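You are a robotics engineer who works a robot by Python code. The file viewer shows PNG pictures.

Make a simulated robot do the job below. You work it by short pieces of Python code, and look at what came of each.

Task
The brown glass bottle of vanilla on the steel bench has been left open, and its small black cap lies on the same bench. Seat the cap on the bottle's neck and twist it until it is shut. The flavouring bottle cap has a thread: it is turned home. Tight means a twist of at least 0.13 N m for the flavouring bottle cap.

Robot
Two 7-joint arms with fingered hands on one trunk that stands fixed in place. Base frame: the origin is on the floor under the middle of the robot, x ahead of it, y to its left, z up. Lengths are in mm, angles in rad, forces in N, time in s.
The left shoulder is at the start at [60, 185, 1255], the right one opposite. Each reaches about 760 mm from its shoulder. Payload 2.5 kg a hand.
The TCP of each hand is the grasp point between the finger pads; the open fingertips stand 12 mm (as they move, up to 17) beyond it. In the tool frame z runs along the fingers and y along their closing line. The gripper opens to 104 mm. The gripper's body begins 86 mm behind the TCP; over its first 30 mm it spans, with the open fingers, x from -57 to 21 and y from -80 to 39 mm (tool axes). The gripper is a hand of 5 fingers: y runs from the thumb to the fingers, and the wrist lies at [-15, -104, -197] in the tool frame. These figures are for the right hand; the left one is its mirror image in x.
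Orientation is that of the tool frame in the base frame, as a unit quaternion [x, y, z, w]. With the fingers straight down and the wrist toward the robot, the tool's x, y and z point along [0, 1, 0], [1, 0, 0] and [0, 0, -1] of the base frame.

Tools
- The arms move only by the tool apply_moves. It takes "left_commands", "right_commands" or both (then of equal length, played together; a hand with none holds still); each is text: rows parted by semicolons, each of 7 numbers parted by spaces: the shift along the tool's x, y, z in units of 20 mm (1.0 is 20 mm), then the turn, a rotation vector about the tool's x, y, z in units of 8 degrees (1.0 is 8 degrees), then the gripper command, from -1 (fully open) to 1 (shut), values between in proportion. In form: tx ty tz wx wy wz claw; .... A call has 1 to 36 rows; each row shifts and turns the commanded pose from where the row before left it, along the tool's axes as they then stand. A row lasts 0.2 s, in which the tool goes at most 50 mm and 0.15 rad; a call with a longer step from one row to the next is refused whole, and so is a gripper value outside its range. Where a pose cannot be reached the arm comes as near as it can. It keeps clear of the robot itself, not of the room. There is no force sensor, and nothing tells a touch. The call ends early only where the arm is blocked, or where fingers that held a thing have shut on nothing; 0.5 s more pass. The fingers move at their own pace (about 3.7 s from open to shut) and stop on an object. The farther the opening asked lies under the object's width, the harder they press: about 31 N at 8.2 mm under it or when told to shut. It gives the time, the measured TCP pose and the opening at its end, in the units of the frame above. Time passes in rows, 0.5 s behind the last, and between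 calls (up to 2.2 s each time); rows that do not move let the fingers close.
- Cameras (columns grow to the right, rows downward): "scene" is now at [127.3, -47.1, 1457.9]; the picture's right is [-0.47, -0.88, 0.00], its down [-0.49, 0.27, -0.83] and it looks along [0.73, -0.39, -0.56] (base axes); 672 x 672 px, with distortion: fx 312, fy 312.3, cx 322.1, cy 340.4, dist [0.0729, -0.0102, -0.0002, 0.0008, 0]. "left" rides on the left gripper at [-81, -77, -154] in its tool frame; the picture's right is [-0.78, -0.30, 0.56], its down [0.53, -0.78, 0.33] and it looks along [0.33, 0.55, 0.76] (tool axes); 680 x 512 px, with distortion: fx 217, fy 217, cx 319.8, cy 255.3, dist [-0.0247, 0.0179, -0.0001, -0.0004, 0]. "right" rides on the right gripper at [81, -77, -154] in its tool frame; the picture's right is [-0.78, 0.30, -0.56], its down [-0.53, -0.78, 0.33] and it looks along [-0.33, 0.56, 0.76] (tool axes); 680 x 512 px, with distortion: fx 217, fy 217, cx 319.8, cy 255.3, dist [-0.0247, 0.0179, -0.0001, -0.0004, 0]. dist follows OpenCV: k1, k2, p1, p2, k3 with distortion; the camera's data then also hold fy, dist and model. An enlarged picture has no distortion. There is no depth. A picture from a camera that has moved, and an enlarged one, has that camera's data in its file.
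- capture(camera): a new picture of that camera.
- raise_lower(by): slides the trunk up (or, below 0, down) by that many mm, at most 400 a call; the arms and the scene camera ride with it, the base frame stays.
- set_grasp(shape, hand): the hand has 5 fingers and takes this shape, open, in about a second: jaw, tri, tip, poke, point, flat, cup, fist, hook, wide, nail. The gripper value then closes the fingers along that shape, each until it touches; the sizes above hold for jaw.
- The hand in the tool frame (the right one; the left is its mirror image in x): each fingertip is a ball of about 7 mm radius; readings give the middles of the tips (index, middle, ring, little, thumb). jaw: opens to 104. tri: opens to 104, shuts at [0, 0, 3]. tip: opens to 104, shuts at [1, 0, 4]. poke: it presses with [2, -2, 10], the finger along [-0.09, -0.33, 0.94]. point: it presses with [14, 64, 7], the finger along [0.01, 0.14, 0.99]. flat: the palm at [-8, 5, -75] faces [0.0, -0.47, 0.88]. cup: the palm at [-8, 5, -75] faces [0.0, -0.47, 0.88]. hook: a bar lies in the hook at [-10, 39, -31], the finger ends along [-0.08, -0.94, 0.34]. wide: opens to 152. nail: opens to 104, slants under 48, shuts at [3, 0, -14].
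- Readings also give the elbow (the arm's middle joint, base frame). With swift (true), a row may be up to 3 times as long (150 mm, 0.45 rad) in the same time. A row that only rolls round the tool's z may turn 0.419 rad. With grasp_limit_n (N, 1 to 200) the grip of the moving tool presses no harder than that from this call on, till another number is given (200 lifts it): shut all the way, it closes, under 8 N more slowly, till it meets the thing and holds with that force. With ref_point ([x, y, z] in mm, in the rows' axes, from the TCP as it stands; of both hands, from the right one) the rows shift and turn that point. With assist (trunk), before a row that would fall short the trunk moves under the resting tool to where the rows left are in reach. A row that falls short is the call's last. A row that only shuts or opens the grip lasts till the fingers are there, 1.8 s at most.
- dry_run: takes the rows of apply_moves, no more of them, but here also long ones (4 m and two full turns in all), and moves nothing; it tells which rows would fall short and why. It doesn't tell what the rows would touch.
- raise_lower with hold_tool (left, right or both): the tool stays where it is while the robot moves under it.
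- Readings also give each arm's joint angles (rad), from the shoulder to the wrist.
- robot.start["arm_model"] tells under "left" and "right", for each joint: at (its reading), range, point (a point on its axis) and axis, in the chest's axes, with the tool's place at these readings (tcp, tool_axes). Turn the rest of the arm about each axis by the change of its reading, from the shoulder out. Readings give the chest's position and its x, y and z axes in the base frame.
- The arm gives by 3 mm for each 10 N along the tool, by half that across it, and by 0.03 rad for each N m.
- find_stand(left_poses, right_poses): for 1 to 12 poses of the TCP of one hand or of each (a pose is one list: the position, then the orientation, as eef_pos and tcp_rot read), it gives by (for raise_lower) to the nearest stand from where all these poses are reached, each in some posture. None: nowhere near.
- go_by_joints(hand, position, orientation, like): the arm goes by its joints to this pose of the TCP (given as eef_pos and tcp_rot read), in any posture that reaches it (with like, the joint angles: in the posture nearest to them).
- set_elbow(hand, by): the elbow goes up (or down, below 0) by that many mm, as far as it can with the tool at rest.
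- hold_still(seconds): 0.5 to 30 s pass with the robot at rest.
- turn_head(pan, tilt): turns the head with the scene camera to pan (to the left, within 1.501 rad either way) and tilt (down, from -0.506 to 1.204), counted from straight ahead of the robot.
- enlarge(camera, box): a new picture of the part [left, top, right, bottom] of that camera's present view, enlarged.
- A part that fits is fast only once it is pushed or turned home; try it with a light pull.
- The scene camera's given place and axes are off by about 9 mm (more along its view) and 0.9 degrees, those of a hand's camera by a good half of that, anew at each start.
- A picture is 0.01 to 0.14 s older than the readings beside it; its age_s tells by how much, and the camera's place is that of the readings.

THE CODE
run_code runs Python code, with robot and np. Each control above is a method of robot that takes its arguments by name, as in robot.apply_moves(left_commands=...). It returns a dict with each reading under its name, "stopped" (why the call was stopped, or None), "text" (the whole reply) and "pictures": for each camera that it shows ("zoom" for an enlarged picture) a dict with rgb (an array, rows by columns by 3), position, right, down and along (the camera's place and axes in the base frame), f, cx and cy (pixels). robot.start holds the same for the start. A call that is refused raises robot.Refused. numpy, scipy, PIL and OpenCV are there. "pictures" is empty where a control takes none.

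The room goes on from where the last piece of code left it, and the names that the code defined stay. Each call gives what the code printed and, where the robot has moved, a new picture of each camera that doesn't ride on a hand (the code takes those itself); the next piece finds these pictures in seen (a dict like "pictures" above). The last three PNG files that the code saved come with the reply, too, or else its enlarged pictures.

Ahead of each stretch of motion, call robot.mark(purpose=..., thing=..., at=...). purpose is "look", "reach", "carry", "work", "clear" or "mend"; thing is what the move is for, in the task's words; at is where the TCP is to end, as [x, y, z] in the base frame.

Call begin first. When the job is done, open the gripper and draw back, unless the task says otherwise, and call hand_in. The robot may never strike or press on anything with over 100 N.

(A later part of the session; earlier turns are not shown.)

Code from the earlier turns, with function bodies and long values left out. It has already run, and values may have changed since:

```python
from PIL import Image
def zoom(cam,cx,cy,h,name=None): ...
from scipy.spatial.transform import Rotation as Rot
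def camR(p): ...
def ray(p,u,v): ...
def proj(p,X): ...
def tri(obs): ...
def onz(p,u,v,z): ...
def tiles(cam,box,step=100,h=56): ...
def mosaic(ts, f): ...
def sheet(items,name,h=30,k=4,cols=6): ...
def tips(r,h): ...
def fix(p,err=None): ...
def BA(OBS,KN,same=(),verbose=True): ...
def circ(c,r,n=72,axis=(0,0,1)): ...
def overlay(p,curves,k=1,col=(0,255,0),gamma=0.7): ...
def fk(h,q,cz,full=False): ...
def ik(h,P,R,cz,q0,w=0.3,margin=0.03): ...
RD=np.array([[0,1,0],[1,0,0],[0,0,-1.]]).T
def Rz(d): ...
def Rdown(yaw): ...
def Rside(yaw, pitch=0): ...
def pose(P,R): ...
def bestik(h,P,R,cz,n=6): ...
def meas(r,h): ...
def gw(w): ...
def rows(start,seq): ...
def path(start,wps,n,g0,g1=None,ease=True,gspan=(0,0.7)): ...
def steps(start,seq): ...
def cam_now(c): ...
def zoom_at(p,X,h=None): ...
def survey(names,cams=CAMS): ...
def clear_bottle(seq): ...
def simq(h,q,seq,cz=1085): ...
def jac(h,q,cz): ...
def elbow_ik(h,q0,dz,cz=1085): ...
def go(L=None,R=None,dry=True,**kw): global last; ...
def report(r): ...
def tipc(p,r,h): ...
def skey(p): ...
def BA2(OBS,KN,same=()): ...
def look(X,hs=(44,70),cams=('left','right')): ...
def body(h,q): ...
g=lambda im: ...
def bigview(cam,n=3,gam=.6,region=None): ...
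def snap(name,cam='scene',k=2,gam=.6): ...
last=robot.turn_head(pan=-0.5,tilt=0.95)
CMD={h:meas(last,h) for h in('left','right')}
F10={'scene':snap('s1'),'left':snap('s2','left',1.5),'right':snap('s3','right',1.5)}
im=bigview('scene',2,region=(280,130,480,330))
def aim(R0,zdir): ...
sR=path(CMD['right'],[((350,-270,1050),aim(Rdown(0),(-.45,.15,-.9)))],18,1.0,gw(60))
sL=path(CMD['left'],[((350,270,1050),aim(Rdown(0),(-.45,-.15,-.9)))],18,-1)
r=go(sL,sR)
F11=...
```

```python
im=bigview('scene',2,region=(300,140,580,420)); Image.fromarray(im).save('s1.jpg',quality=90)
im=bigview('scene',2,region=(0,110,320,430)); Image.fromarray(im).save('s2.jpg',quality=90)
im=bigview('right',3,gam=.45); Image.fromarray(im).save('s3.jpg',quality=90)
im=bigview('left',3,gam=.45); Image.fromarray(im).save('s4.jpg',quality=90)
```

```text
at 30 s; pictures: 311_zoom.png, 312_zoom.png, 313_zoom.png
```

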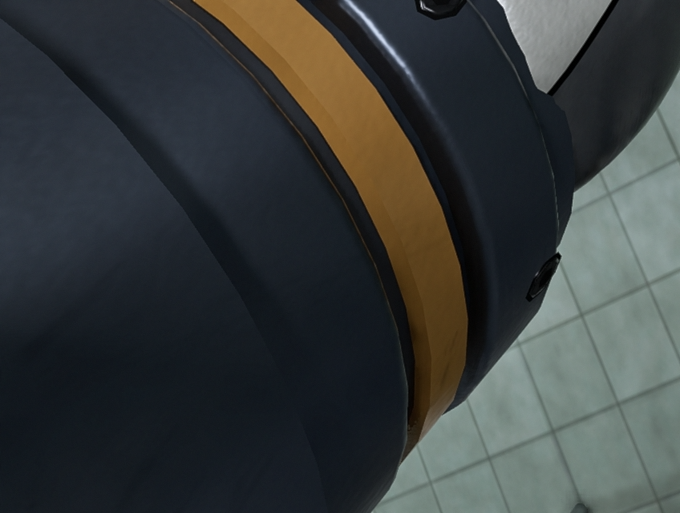

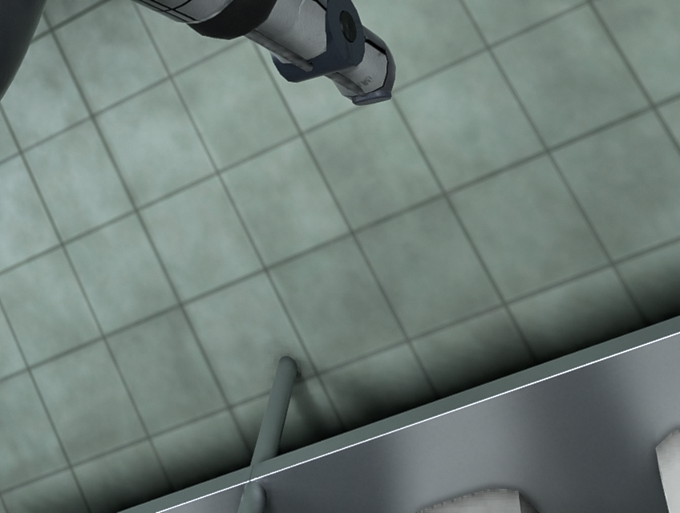

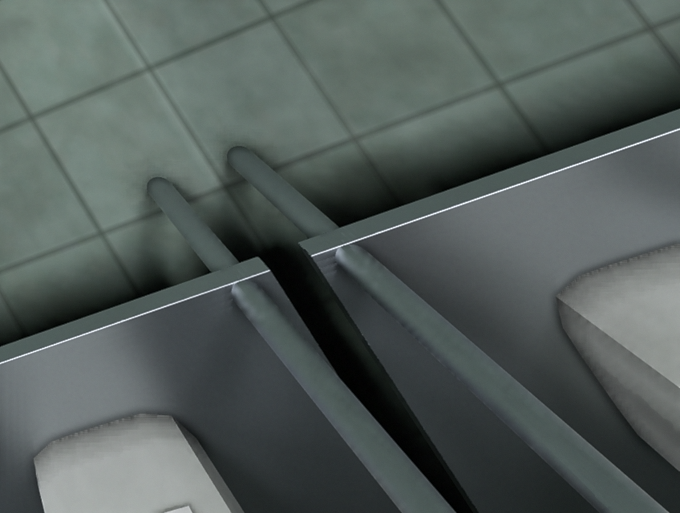

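View /workdir/runs/start0/s1.jpg

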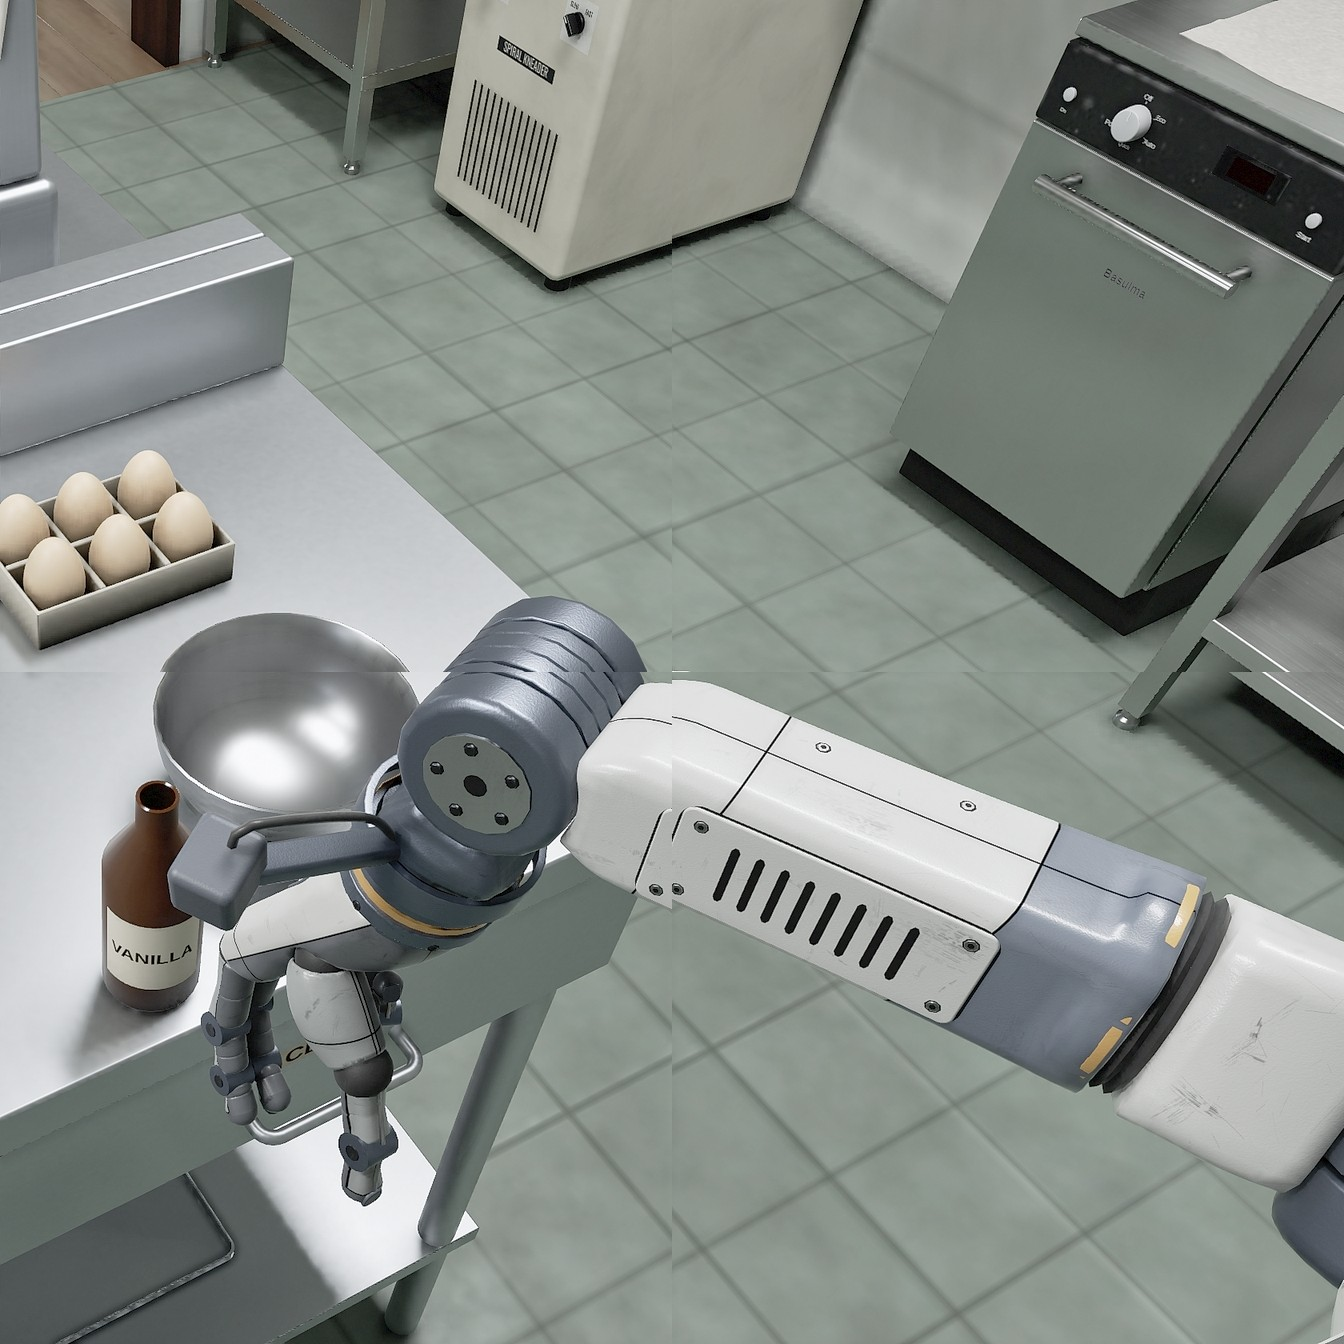

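View /workdir/runs/start0/s2.jpg

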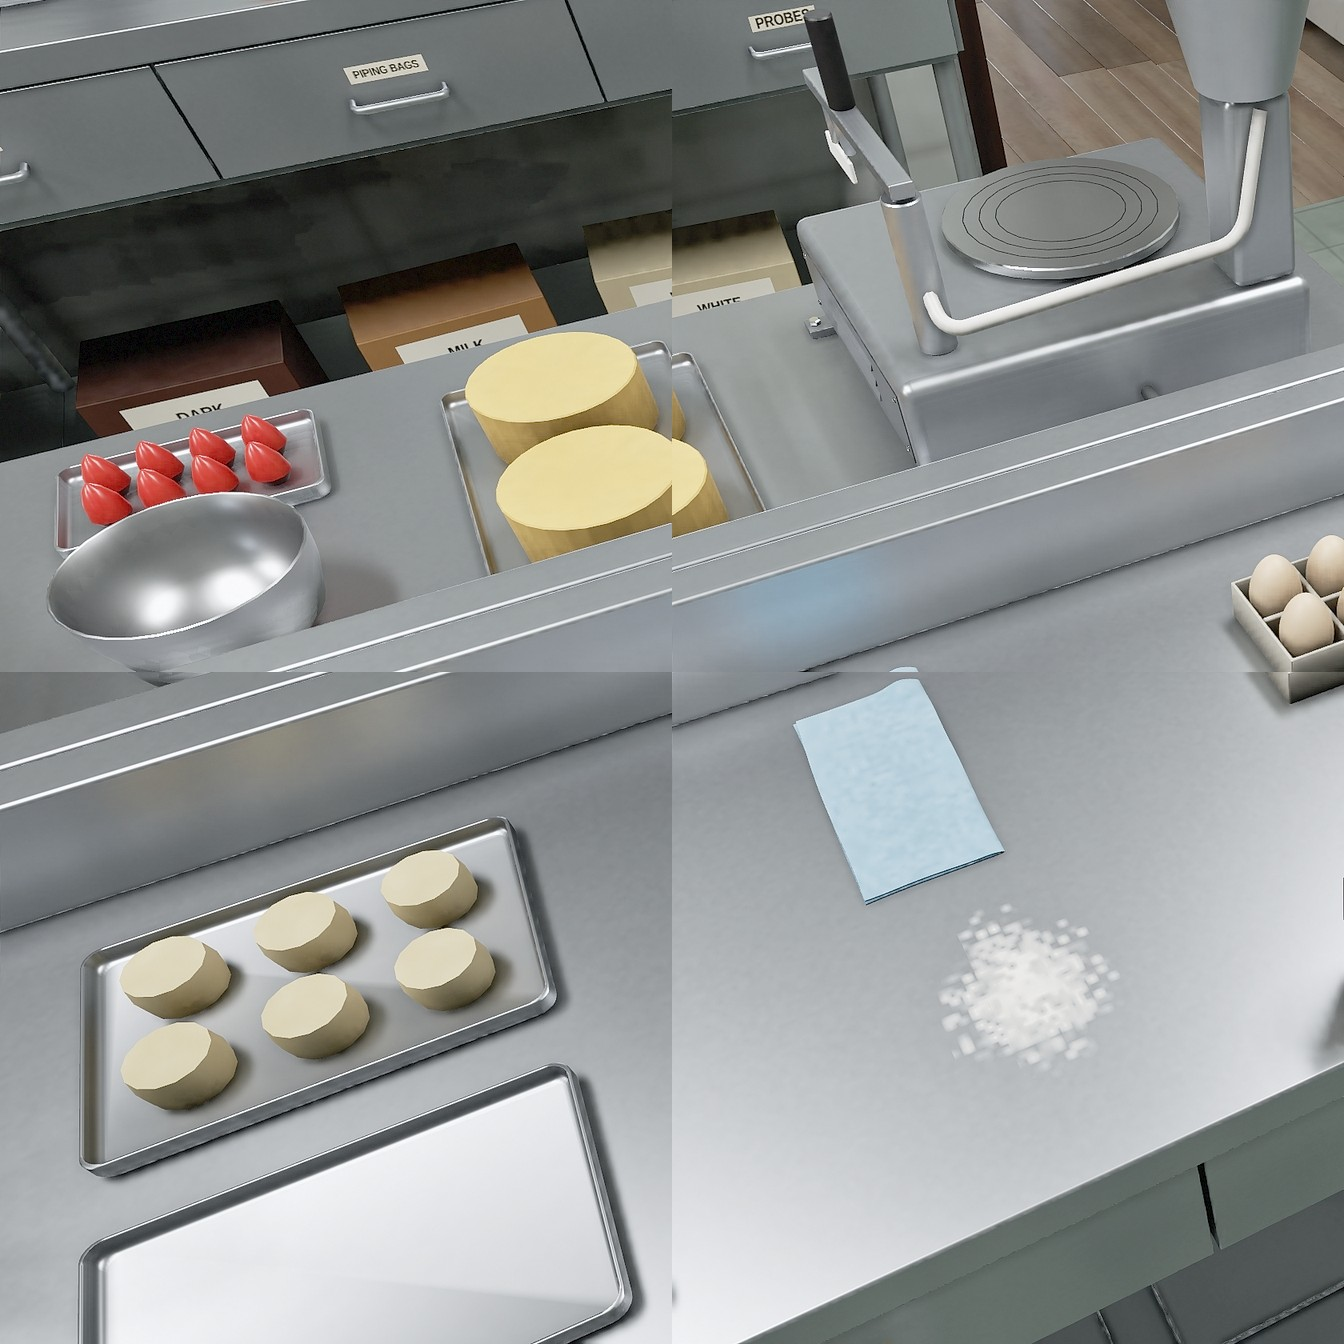

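View /workdir/runs/start0/s3.jpg

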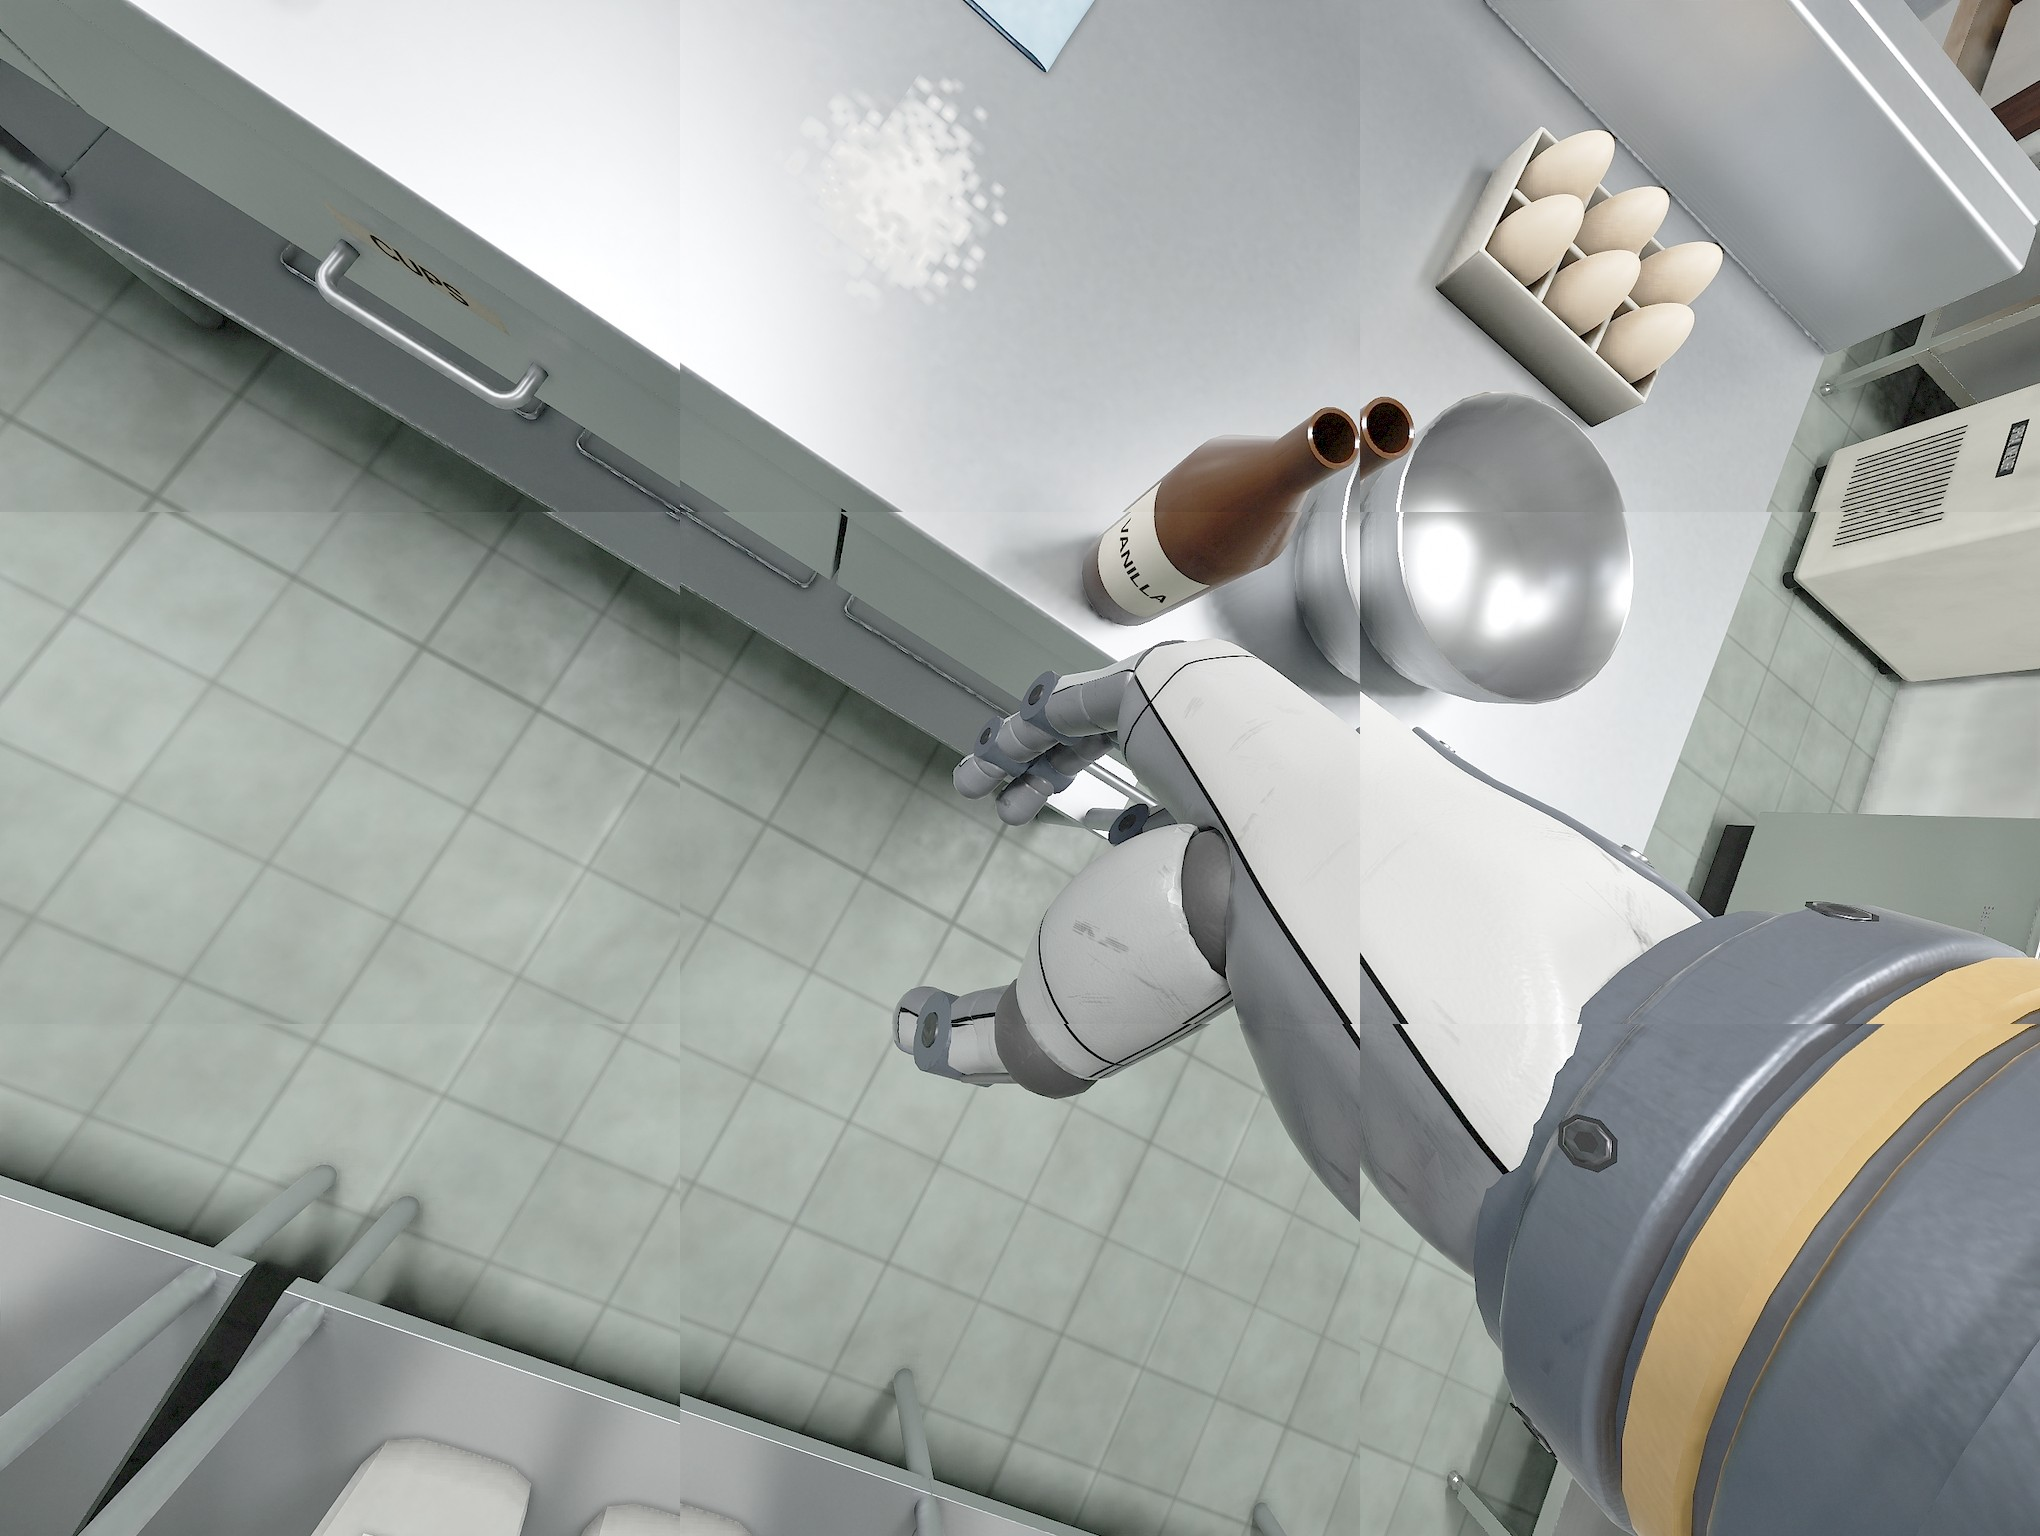

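View /workdir/runs/start0/s4.jpg

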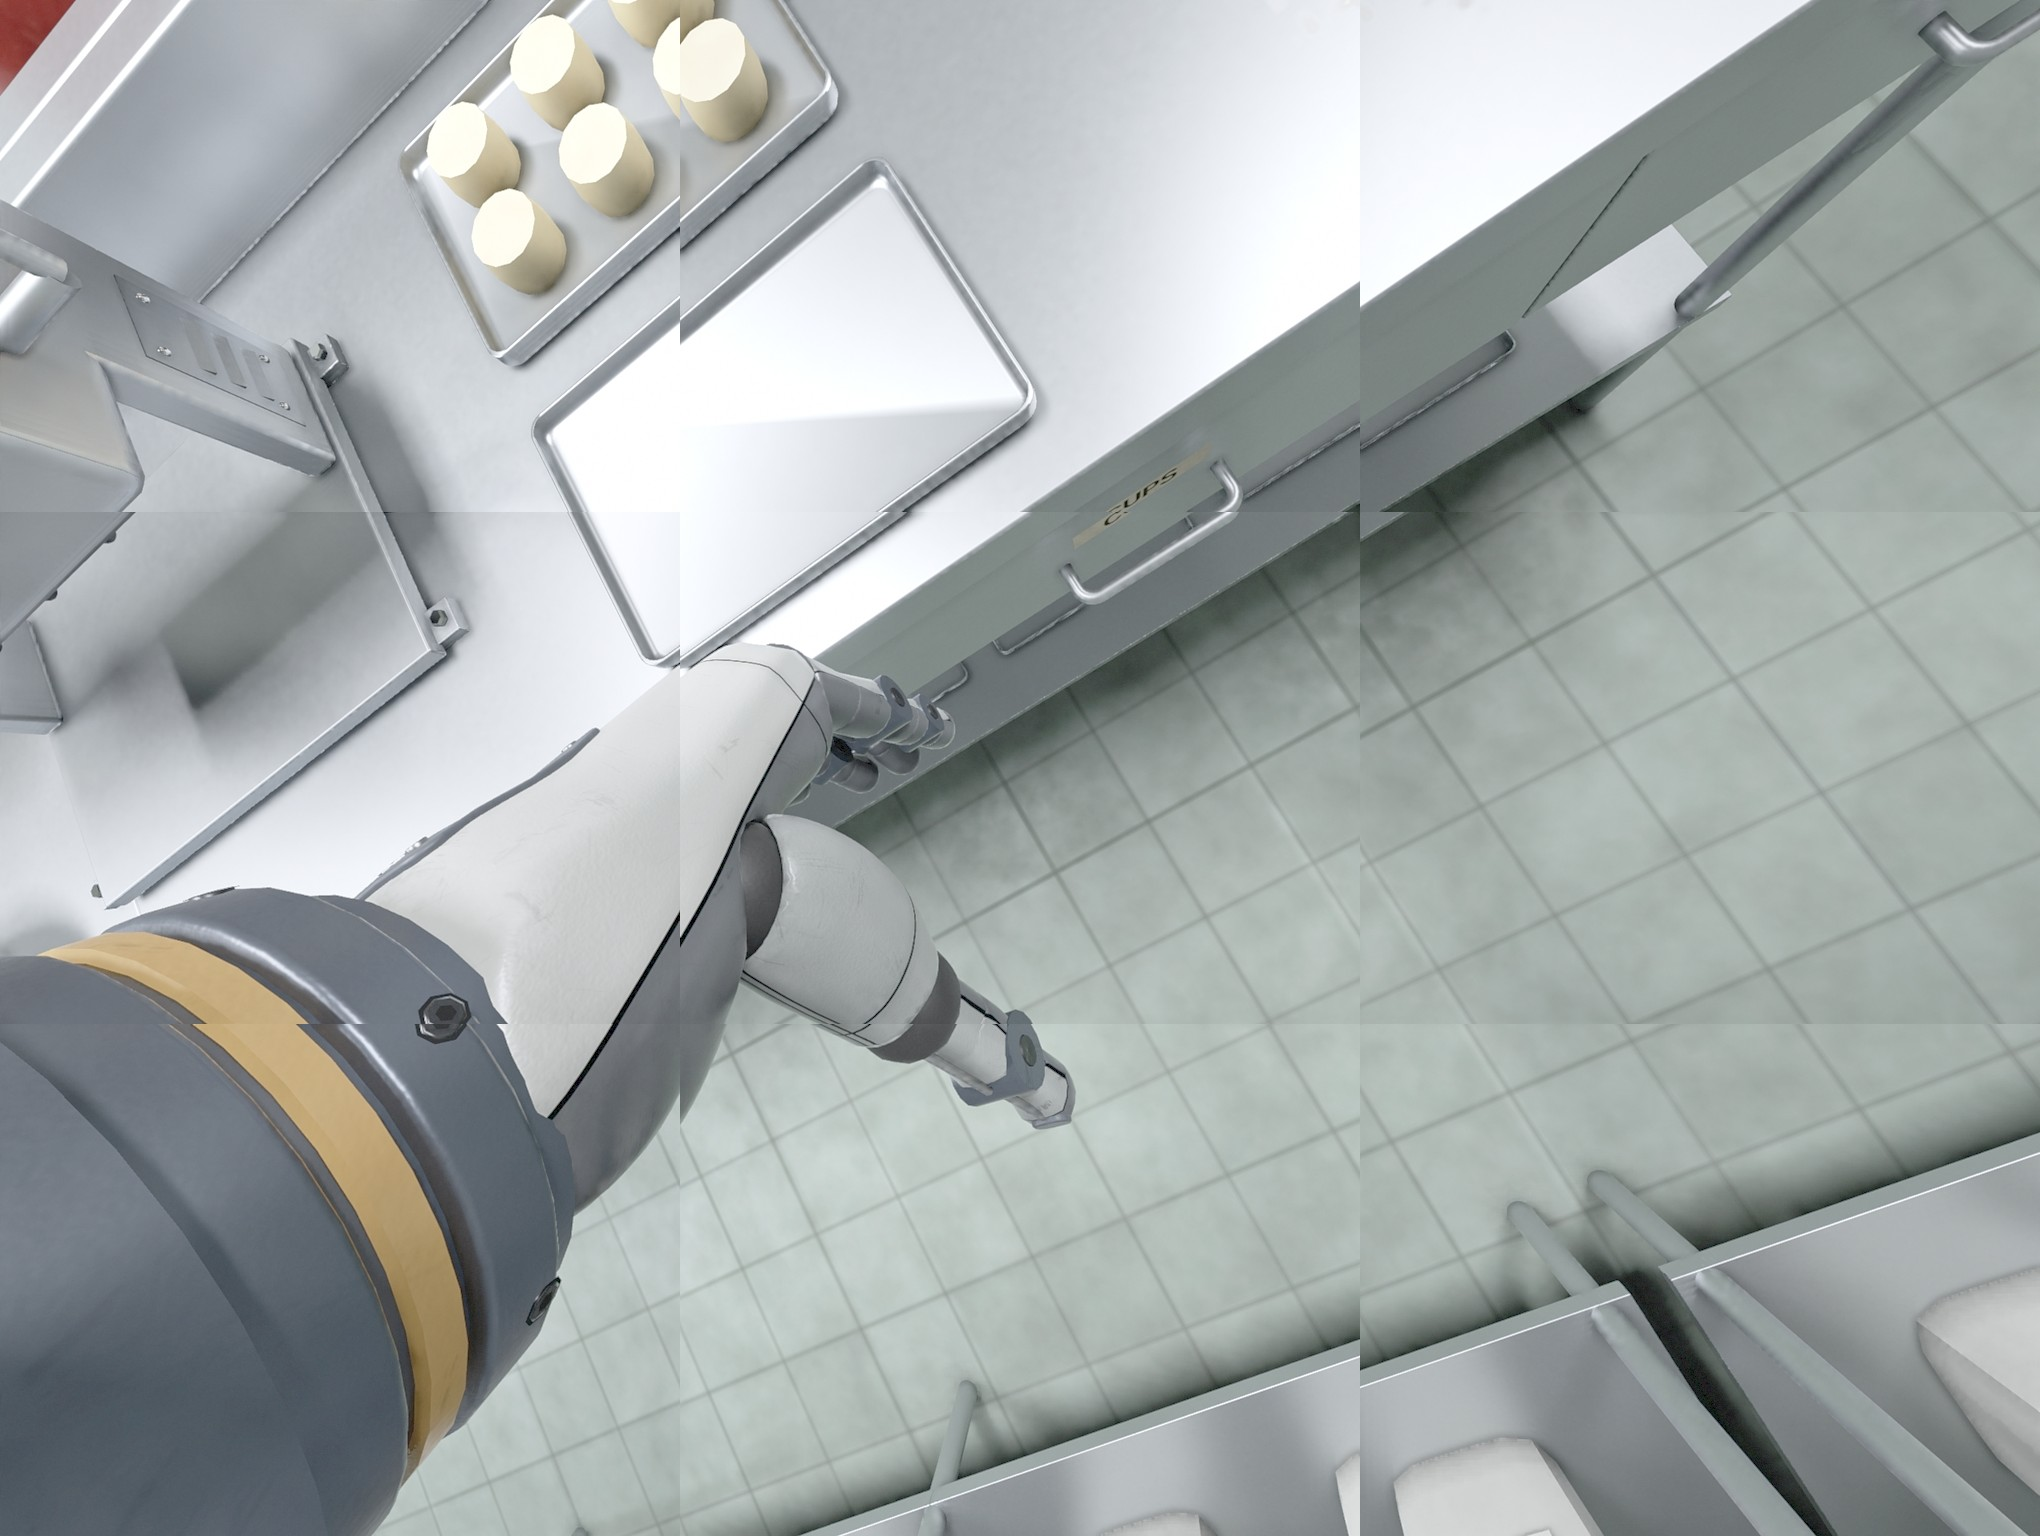

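```python
def RsideR(yaw,pitch=0,roll=0):
    R=np.array([[0,0,1],[0,-1,0],[1,0,0.]]).T
    return Rz(yaw)@Rot.from_euler('y',pitch,degrees=True).as_matrix()@Rot.from_euler('x',roll,degrees=True).as_matrix()@R
sR=path(CMD['right'],[((395,-600,1310),RsideR(20))],18,gw(60))
print(steps(CMD['right'],sR),simq('right',np.array(last['right_joint angles']),sR,1435)[-1].round(2))
robot.mark(purpose='look',thing='the dropped black cap',at=[395,-600,910])
if steps(CMD['right'],sR)[1]>0.148: sR=path(CMD['right'],[((395,-600,1310),RsideR(20))],24,gw(60))
r=go(R=sR)
if r:
    last=robot.raise_lower(by=-400); CMD={h:meas(last,h) for h in('left','right')}
    p=snap('s3','right',1.3); z=zoom_at(p,[640,-480,915],70); Image.fromarray(g(z['rgb'])).save('s2.png')
```

```text
(np.float64(31.3), np.float64(0.153)) [-0.26  0.68  1.01  1.44  1.76 -0.64  0.49  0.  ]
stopped: None clock 34.9 chest [-0.2, -0.6, 1434.0] [-830.0, 110.0]
left pos [ 348.6  270.3 1050.6] err [-1.4  0.3  0.6] roterr [-0.0039  0.0023 -0.0007] w 103.5 q [0.129, 0.997, -0.36, 1.836, 1.028, -1.318, 0.456]
   tips [[-6.1, 58.2, 3.0], [11.2, 59.3, 3.8], [27.6, 59.7, 0.1], [42.7, 56.7, -18.9], [-0.5, -59.3, 1.8]]
right pos [ 394.5 -600.8 1310.4] err [-0.5 -0.8  0.4] roterr [ 0.0007 -0.0042  0.0005] w 60.1 q [-0.363, 0.73, 0.965, 1.438, 1.922, -0.536, 0.431]
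   tips [[9.2, 37.3, 5.4], [-9.6, 37.8, 3.8], [-24.6, -6.3, -56.1], [-36.0, -7.7, -61.7], [-0.1, -38.7, 3.8]]
at 40 s; pictures: scene, s3.png, s2.png
```

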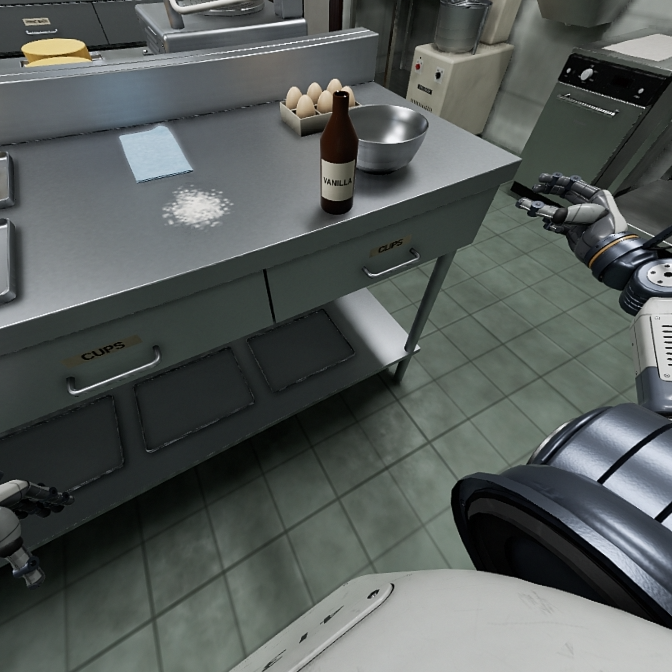

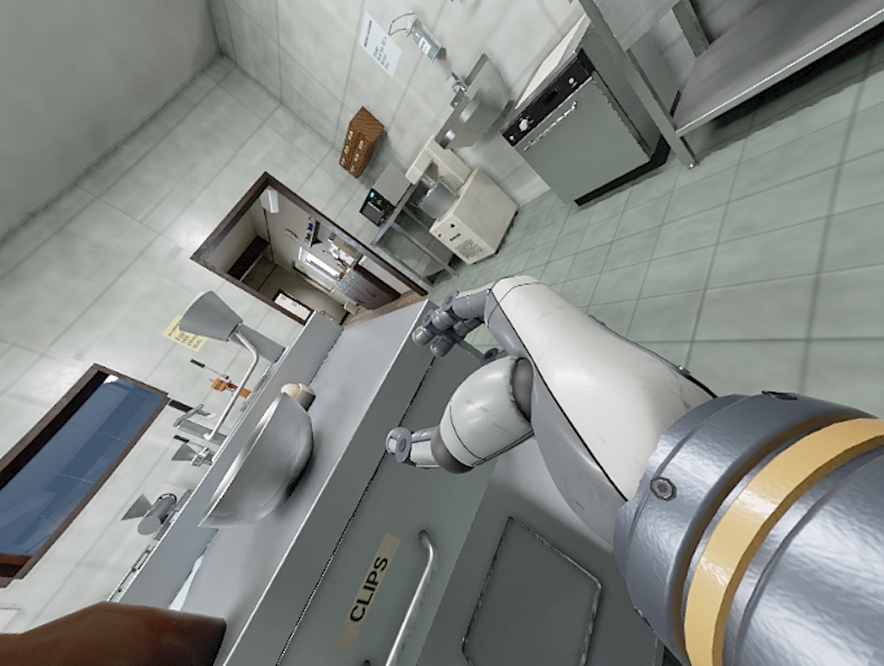

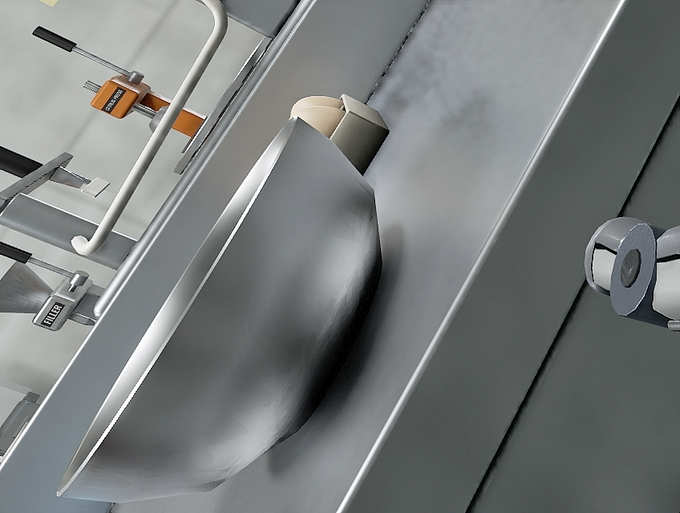

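```python
robot.mark(purpose='look',thing='the dropped black cap',at=[395,-600,510])
last=robot.raise_lower(by=-400); print(last['stopped']); CMD={h:meas(last,h) for h in('left','right')}; report(last)
F12={'scene':snap('s1','scene',1.5,.5),'left':snap('s2','left',1.5,.5),'right':snap('s3','right',1.5,.5)}
```

```text
None
left pos [348.7 269.8 251. ] err [0. 0. 0.] roterr [0. 0. 0.] w 103.5 q [0.122, 0.991, -0.349, 1.845, 1.016, -1.326, 0.459]
   tips [[-6.1, 58.2, 3.0], [11.2, 59.3, 3.8], [27.6, 59.7, 0.1], [42.7, 56.7, -18.9], [-0.5, -59.3, 1.8]]
right pos [ 394.3 -600.   510. ] err [0. 0. 0.] roterr [0. 0. 0.] w 60.1 q [-0.379, 0.738, 0.958, 1.438, 1.95, -0.522, 0.419]
   tips [[9.2, 37.3, 5.4], [-9.6, 37.8, 3.8], [-24.6, -6.3, -56.1], [-36.0, -7.7, -61.7], [-0.1, -38.7, 3.8]]
at 46 s; pictures: scene, s1.png, s2.png, s3.png
```

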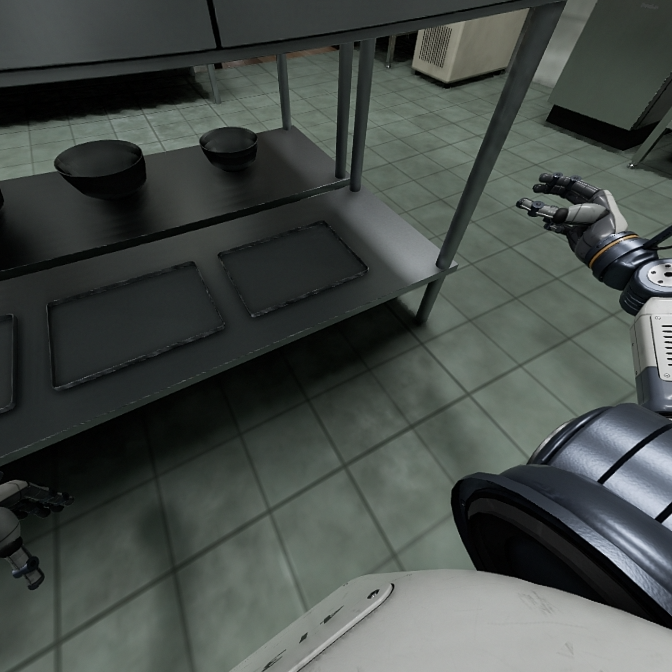

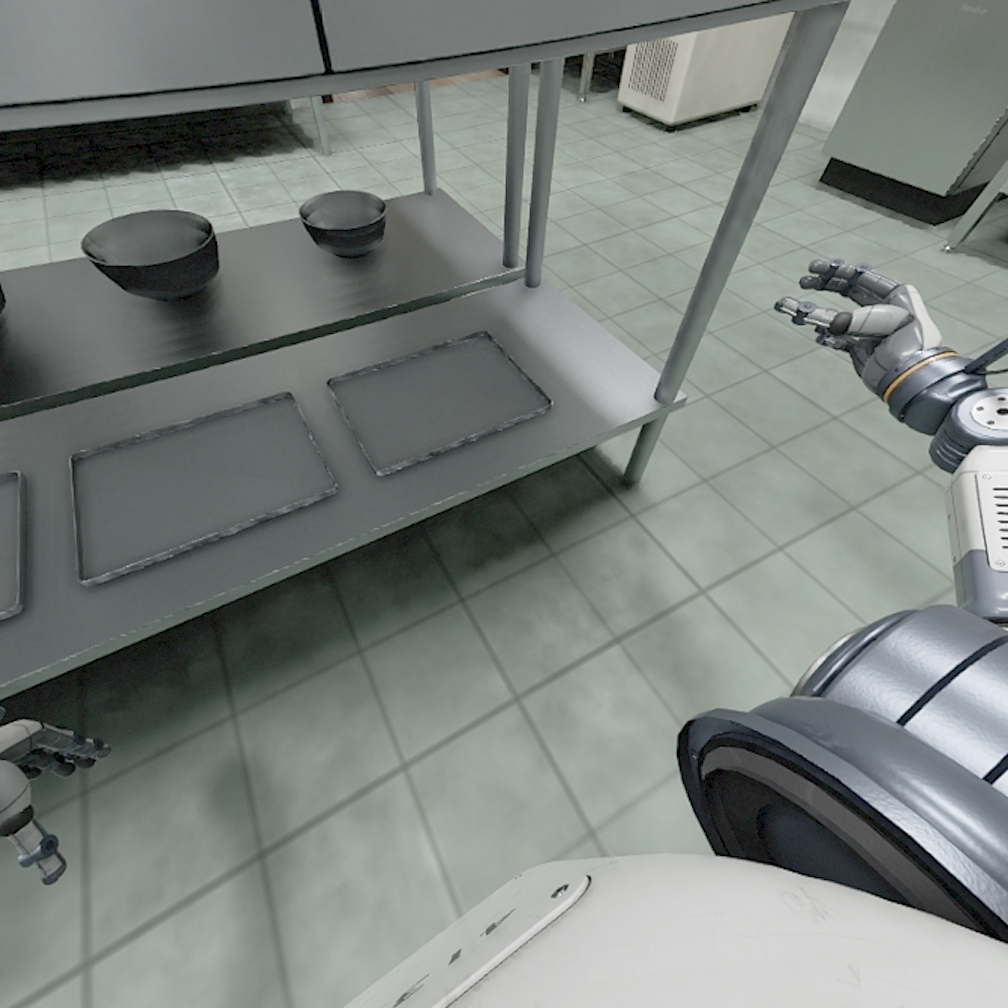

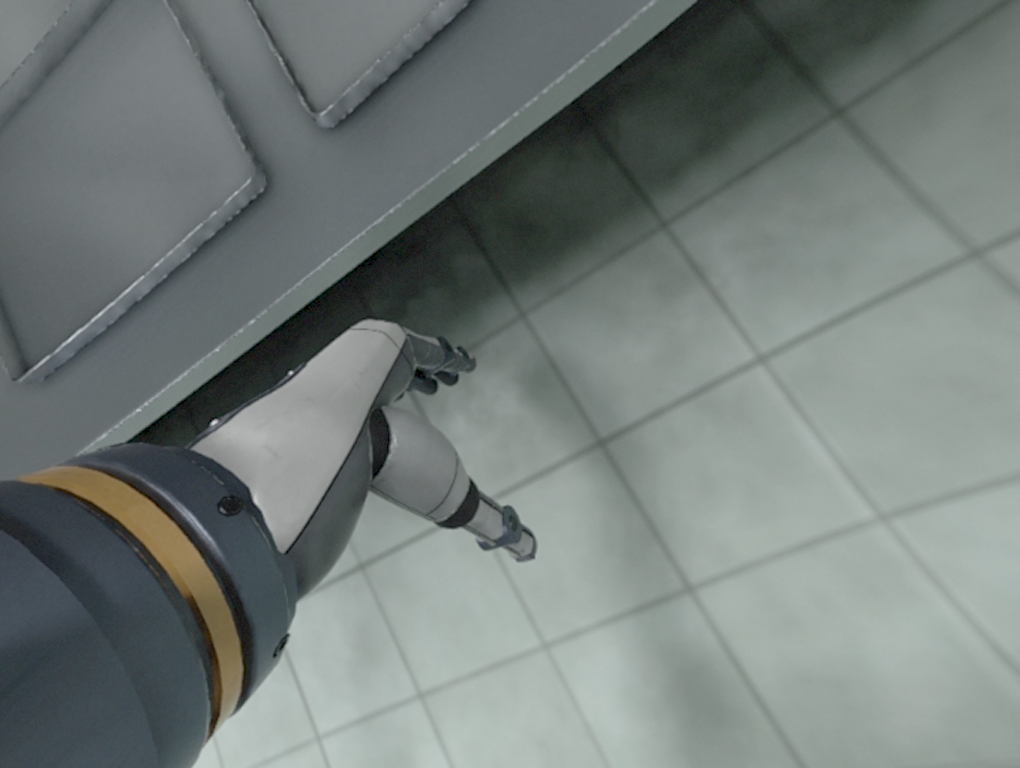

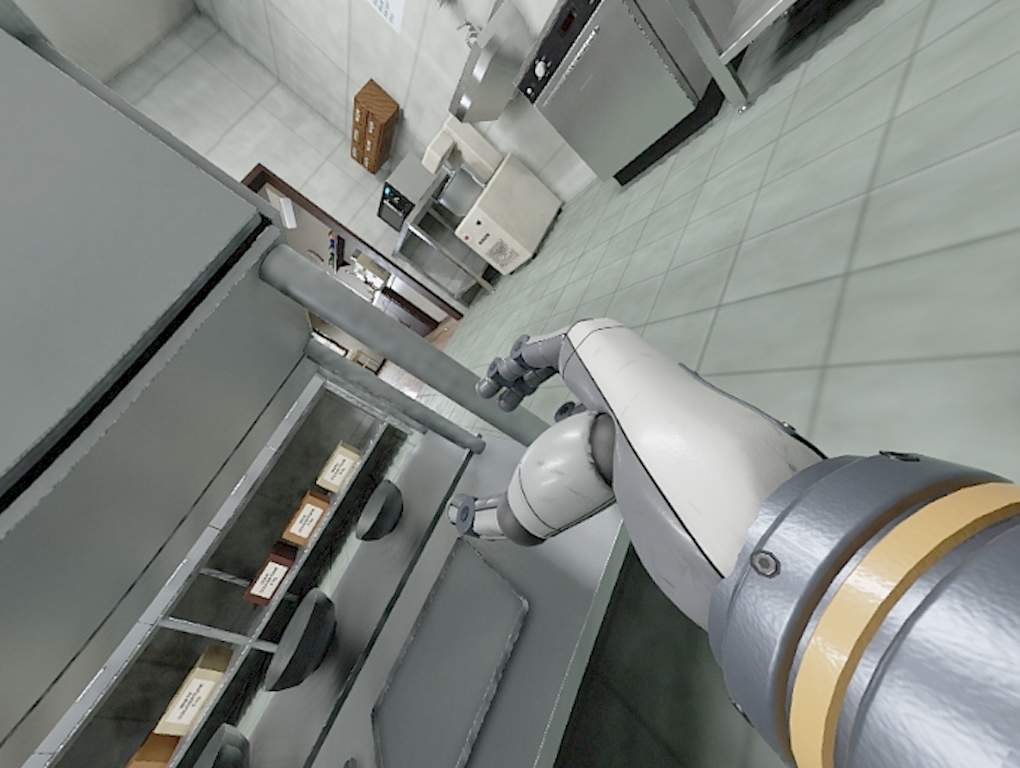

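```python
def Rfwd(yaw,pitch): return Rz(yaw)@Rot.from_euler('y',pitch-90,degrees=True).as_matrix()@RD
def bywrist(h,W,R): return (np.array(W,float)-R@[(-15 if h=='right' else 15),-104.4,-197.3],R)
tR=bywrist('right',(150,-240,135),Rfwd(-15,22)); tL=bywrist('left',(150,240,135),Rfwd(15,22)); print(tR[0],tL[0])
sR=path(CMD['right'],[tR],20,gw(60)); sL=path(CMD['left'],[tL],20,-1,gw(60))
print(steps(CMD['right'],sR),steps(CMD['left'],sL))
print(simq('right',np.array(last['right_joint angles']),sR,635)[-1].round(2),simq('left',np.array(last['left_joint angles']),sL,635)[-1].round(2))
robot.mark(purpose='look',thing='the dropped black cap',at=[float(x) for x in tR[0].round()])
r=go(sL,sR)
if r:
    last=robot.turn_head(pan=0.7,tilt=0.7)
    F13={'scene':snap('s1','scene',1.5,.5),'left':snap('s2','left',1.5,.5),'right':snap('s3','right',1.5,.5)}
```

```text
[ 368.35868054 -282.9798894   157.88811354] [368.35868054 282.9798894  157.88811354]
(np.float64(31.6), np.float64(0.106)) (np.float64(6.4), np.float64(0.112))
[ 0.07 -0.22  1.25  0.71  2.14 -1.44 -2.78  0.  ] [-0.12 -0.06  0.52  0.71 -0.26  1.28  0.15  0.  ]
stopped: None clock 52.0 chest [-0.1, 0.2, 635.0] [-30.0, 910.0]
left pos [367.8 281.9 157.3] err [-0.6 -1.1 -0.6] roterr [-0.     -0.0014 -0.0053] w 60.2 q [-0.152, 0.209, -0.272, 0.693, 0.599, 1.34, -0.136]
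   tips [[-5.3, 37.2, 3.8], [10.3, 37.2, 4.1], [27.1, 38.2, 0.2], [41.8, 38.6, -11.6], [0.0, -38.2, 3.2]]
right pos [ 367.9 -284.4  157.4] err [-0.5 -1.4 -0.5] roterr [-0.0016  0.0071  0.0017] w 60.1 q [-0.12, -0.082, 0.571, 0.723, 2.82, -1.276, -2.969]
   tips [[9.2, 37.3, 5.4], [-9.6, 37.8, 3.8], [-24.6, -6.3, -56.1], [-36.0, -7.7, -61.7], [-0.1, -38.7, 3.8]]
at 54 s; pictures: scene, s1.png, s2.png, s3.png
```

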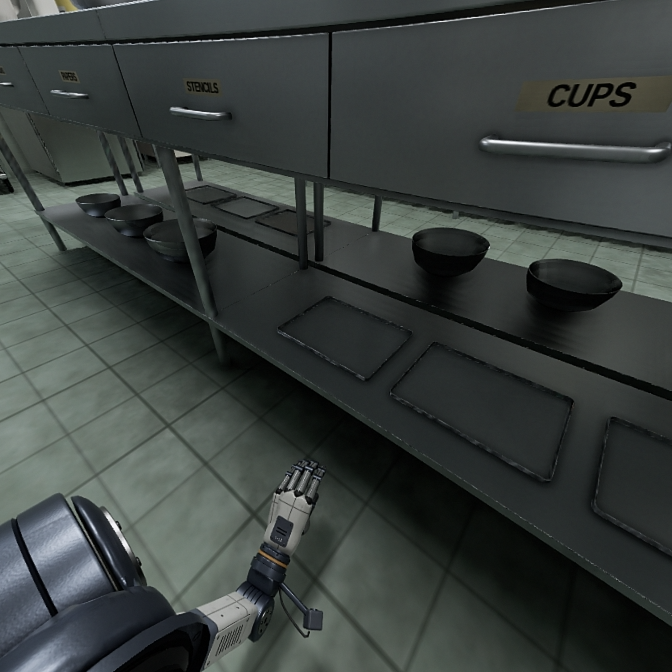

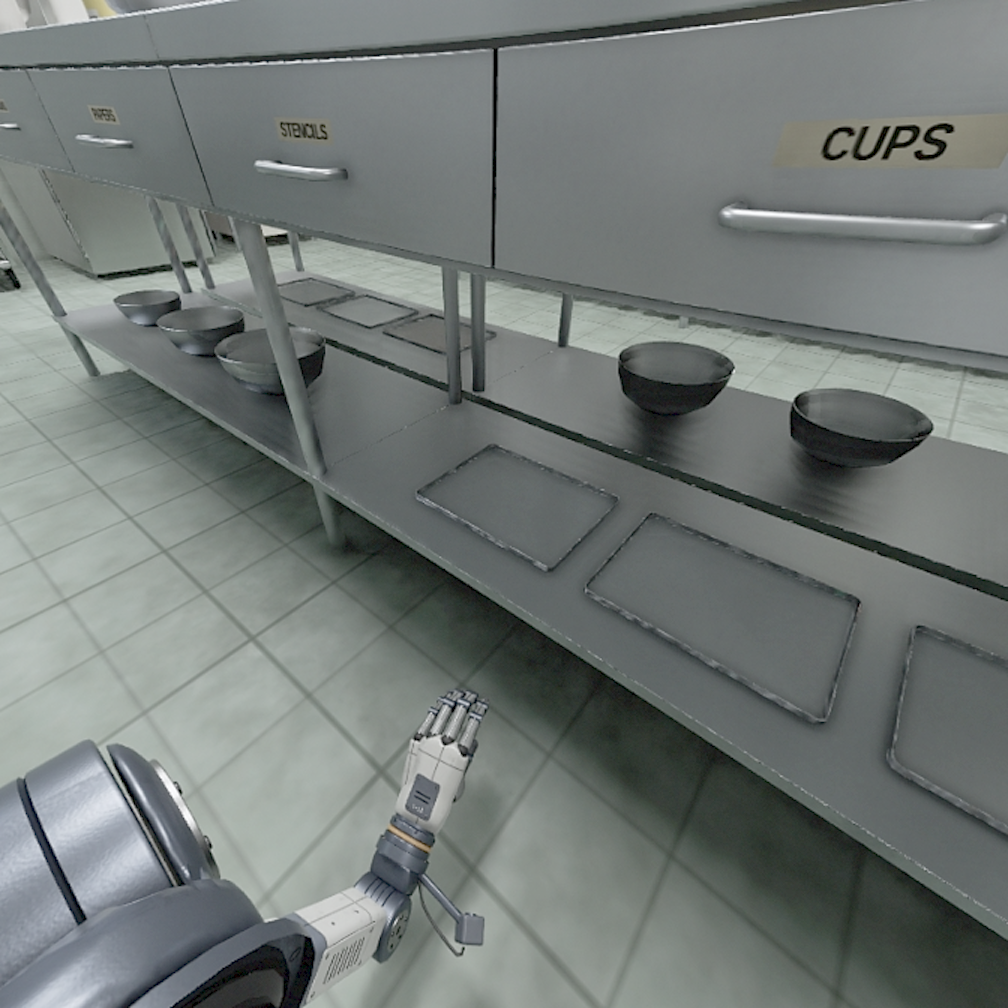

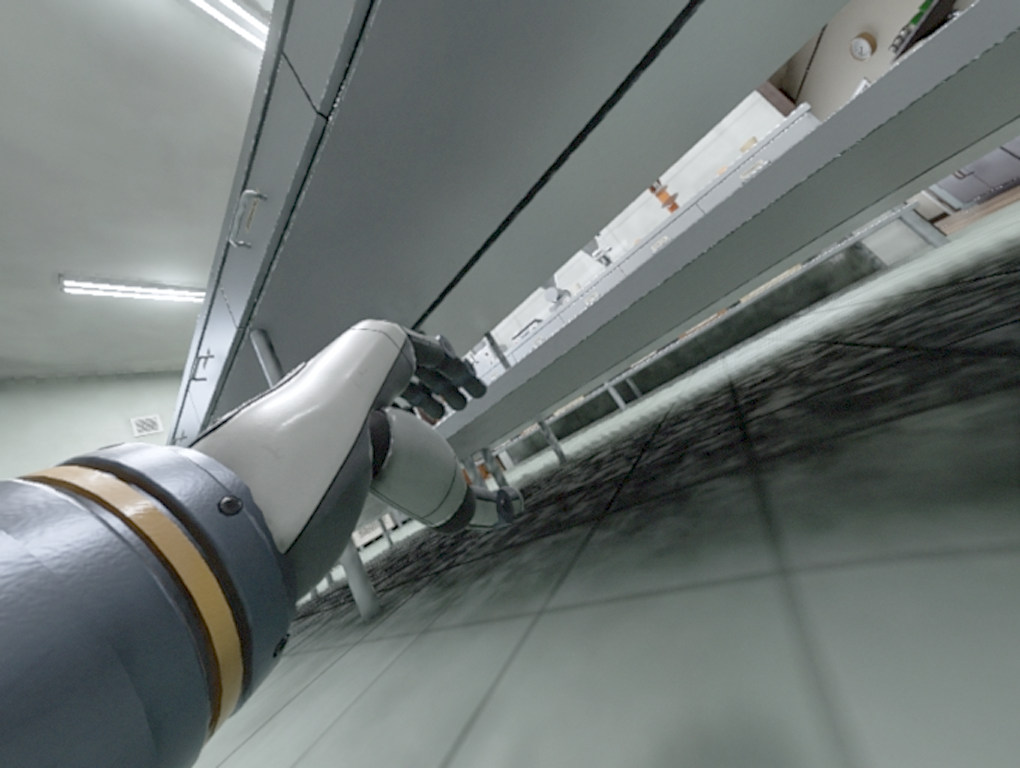

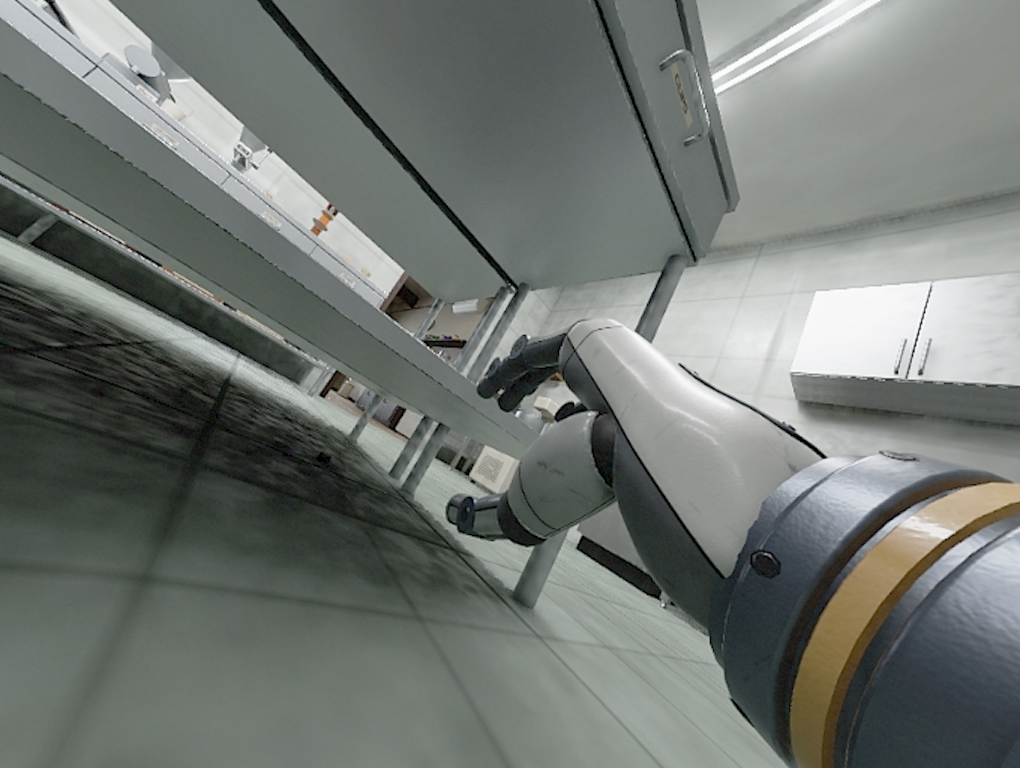

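```python
z=zoom('right',215,305,44); z['cam']='right'; Zf=z
Image.fromarray((255*(z['rgb']/255)**.45).astype(np.uint8)).save('s1.png')
print(onz(fix(F13['right']),215.3,305,8))
sc=fix(F12['scene'])
print('leg foot',onz(sc,632/1.5,484/1.5,0))
print('shelf corner',tri([(sc,688/1.5,399/1.5),(fix(F10['scene']),400,395)]),tri([(sc,688/1.5,399/1.5),(fix(F11['left']),563,100.5)]))
```

```text
[ 923.12962526 -395.30050068    8.        ]
leg foot [ 534.45146417 -647.81161832    0.        ]
shelf corner (array([ 538.6, -712.3,  206.2]), [1.4, 1.4]) (array([ 523.5, -691.7,  225.5]), [0.3, 0.3])
at 54 s; pictures: s1.png
```

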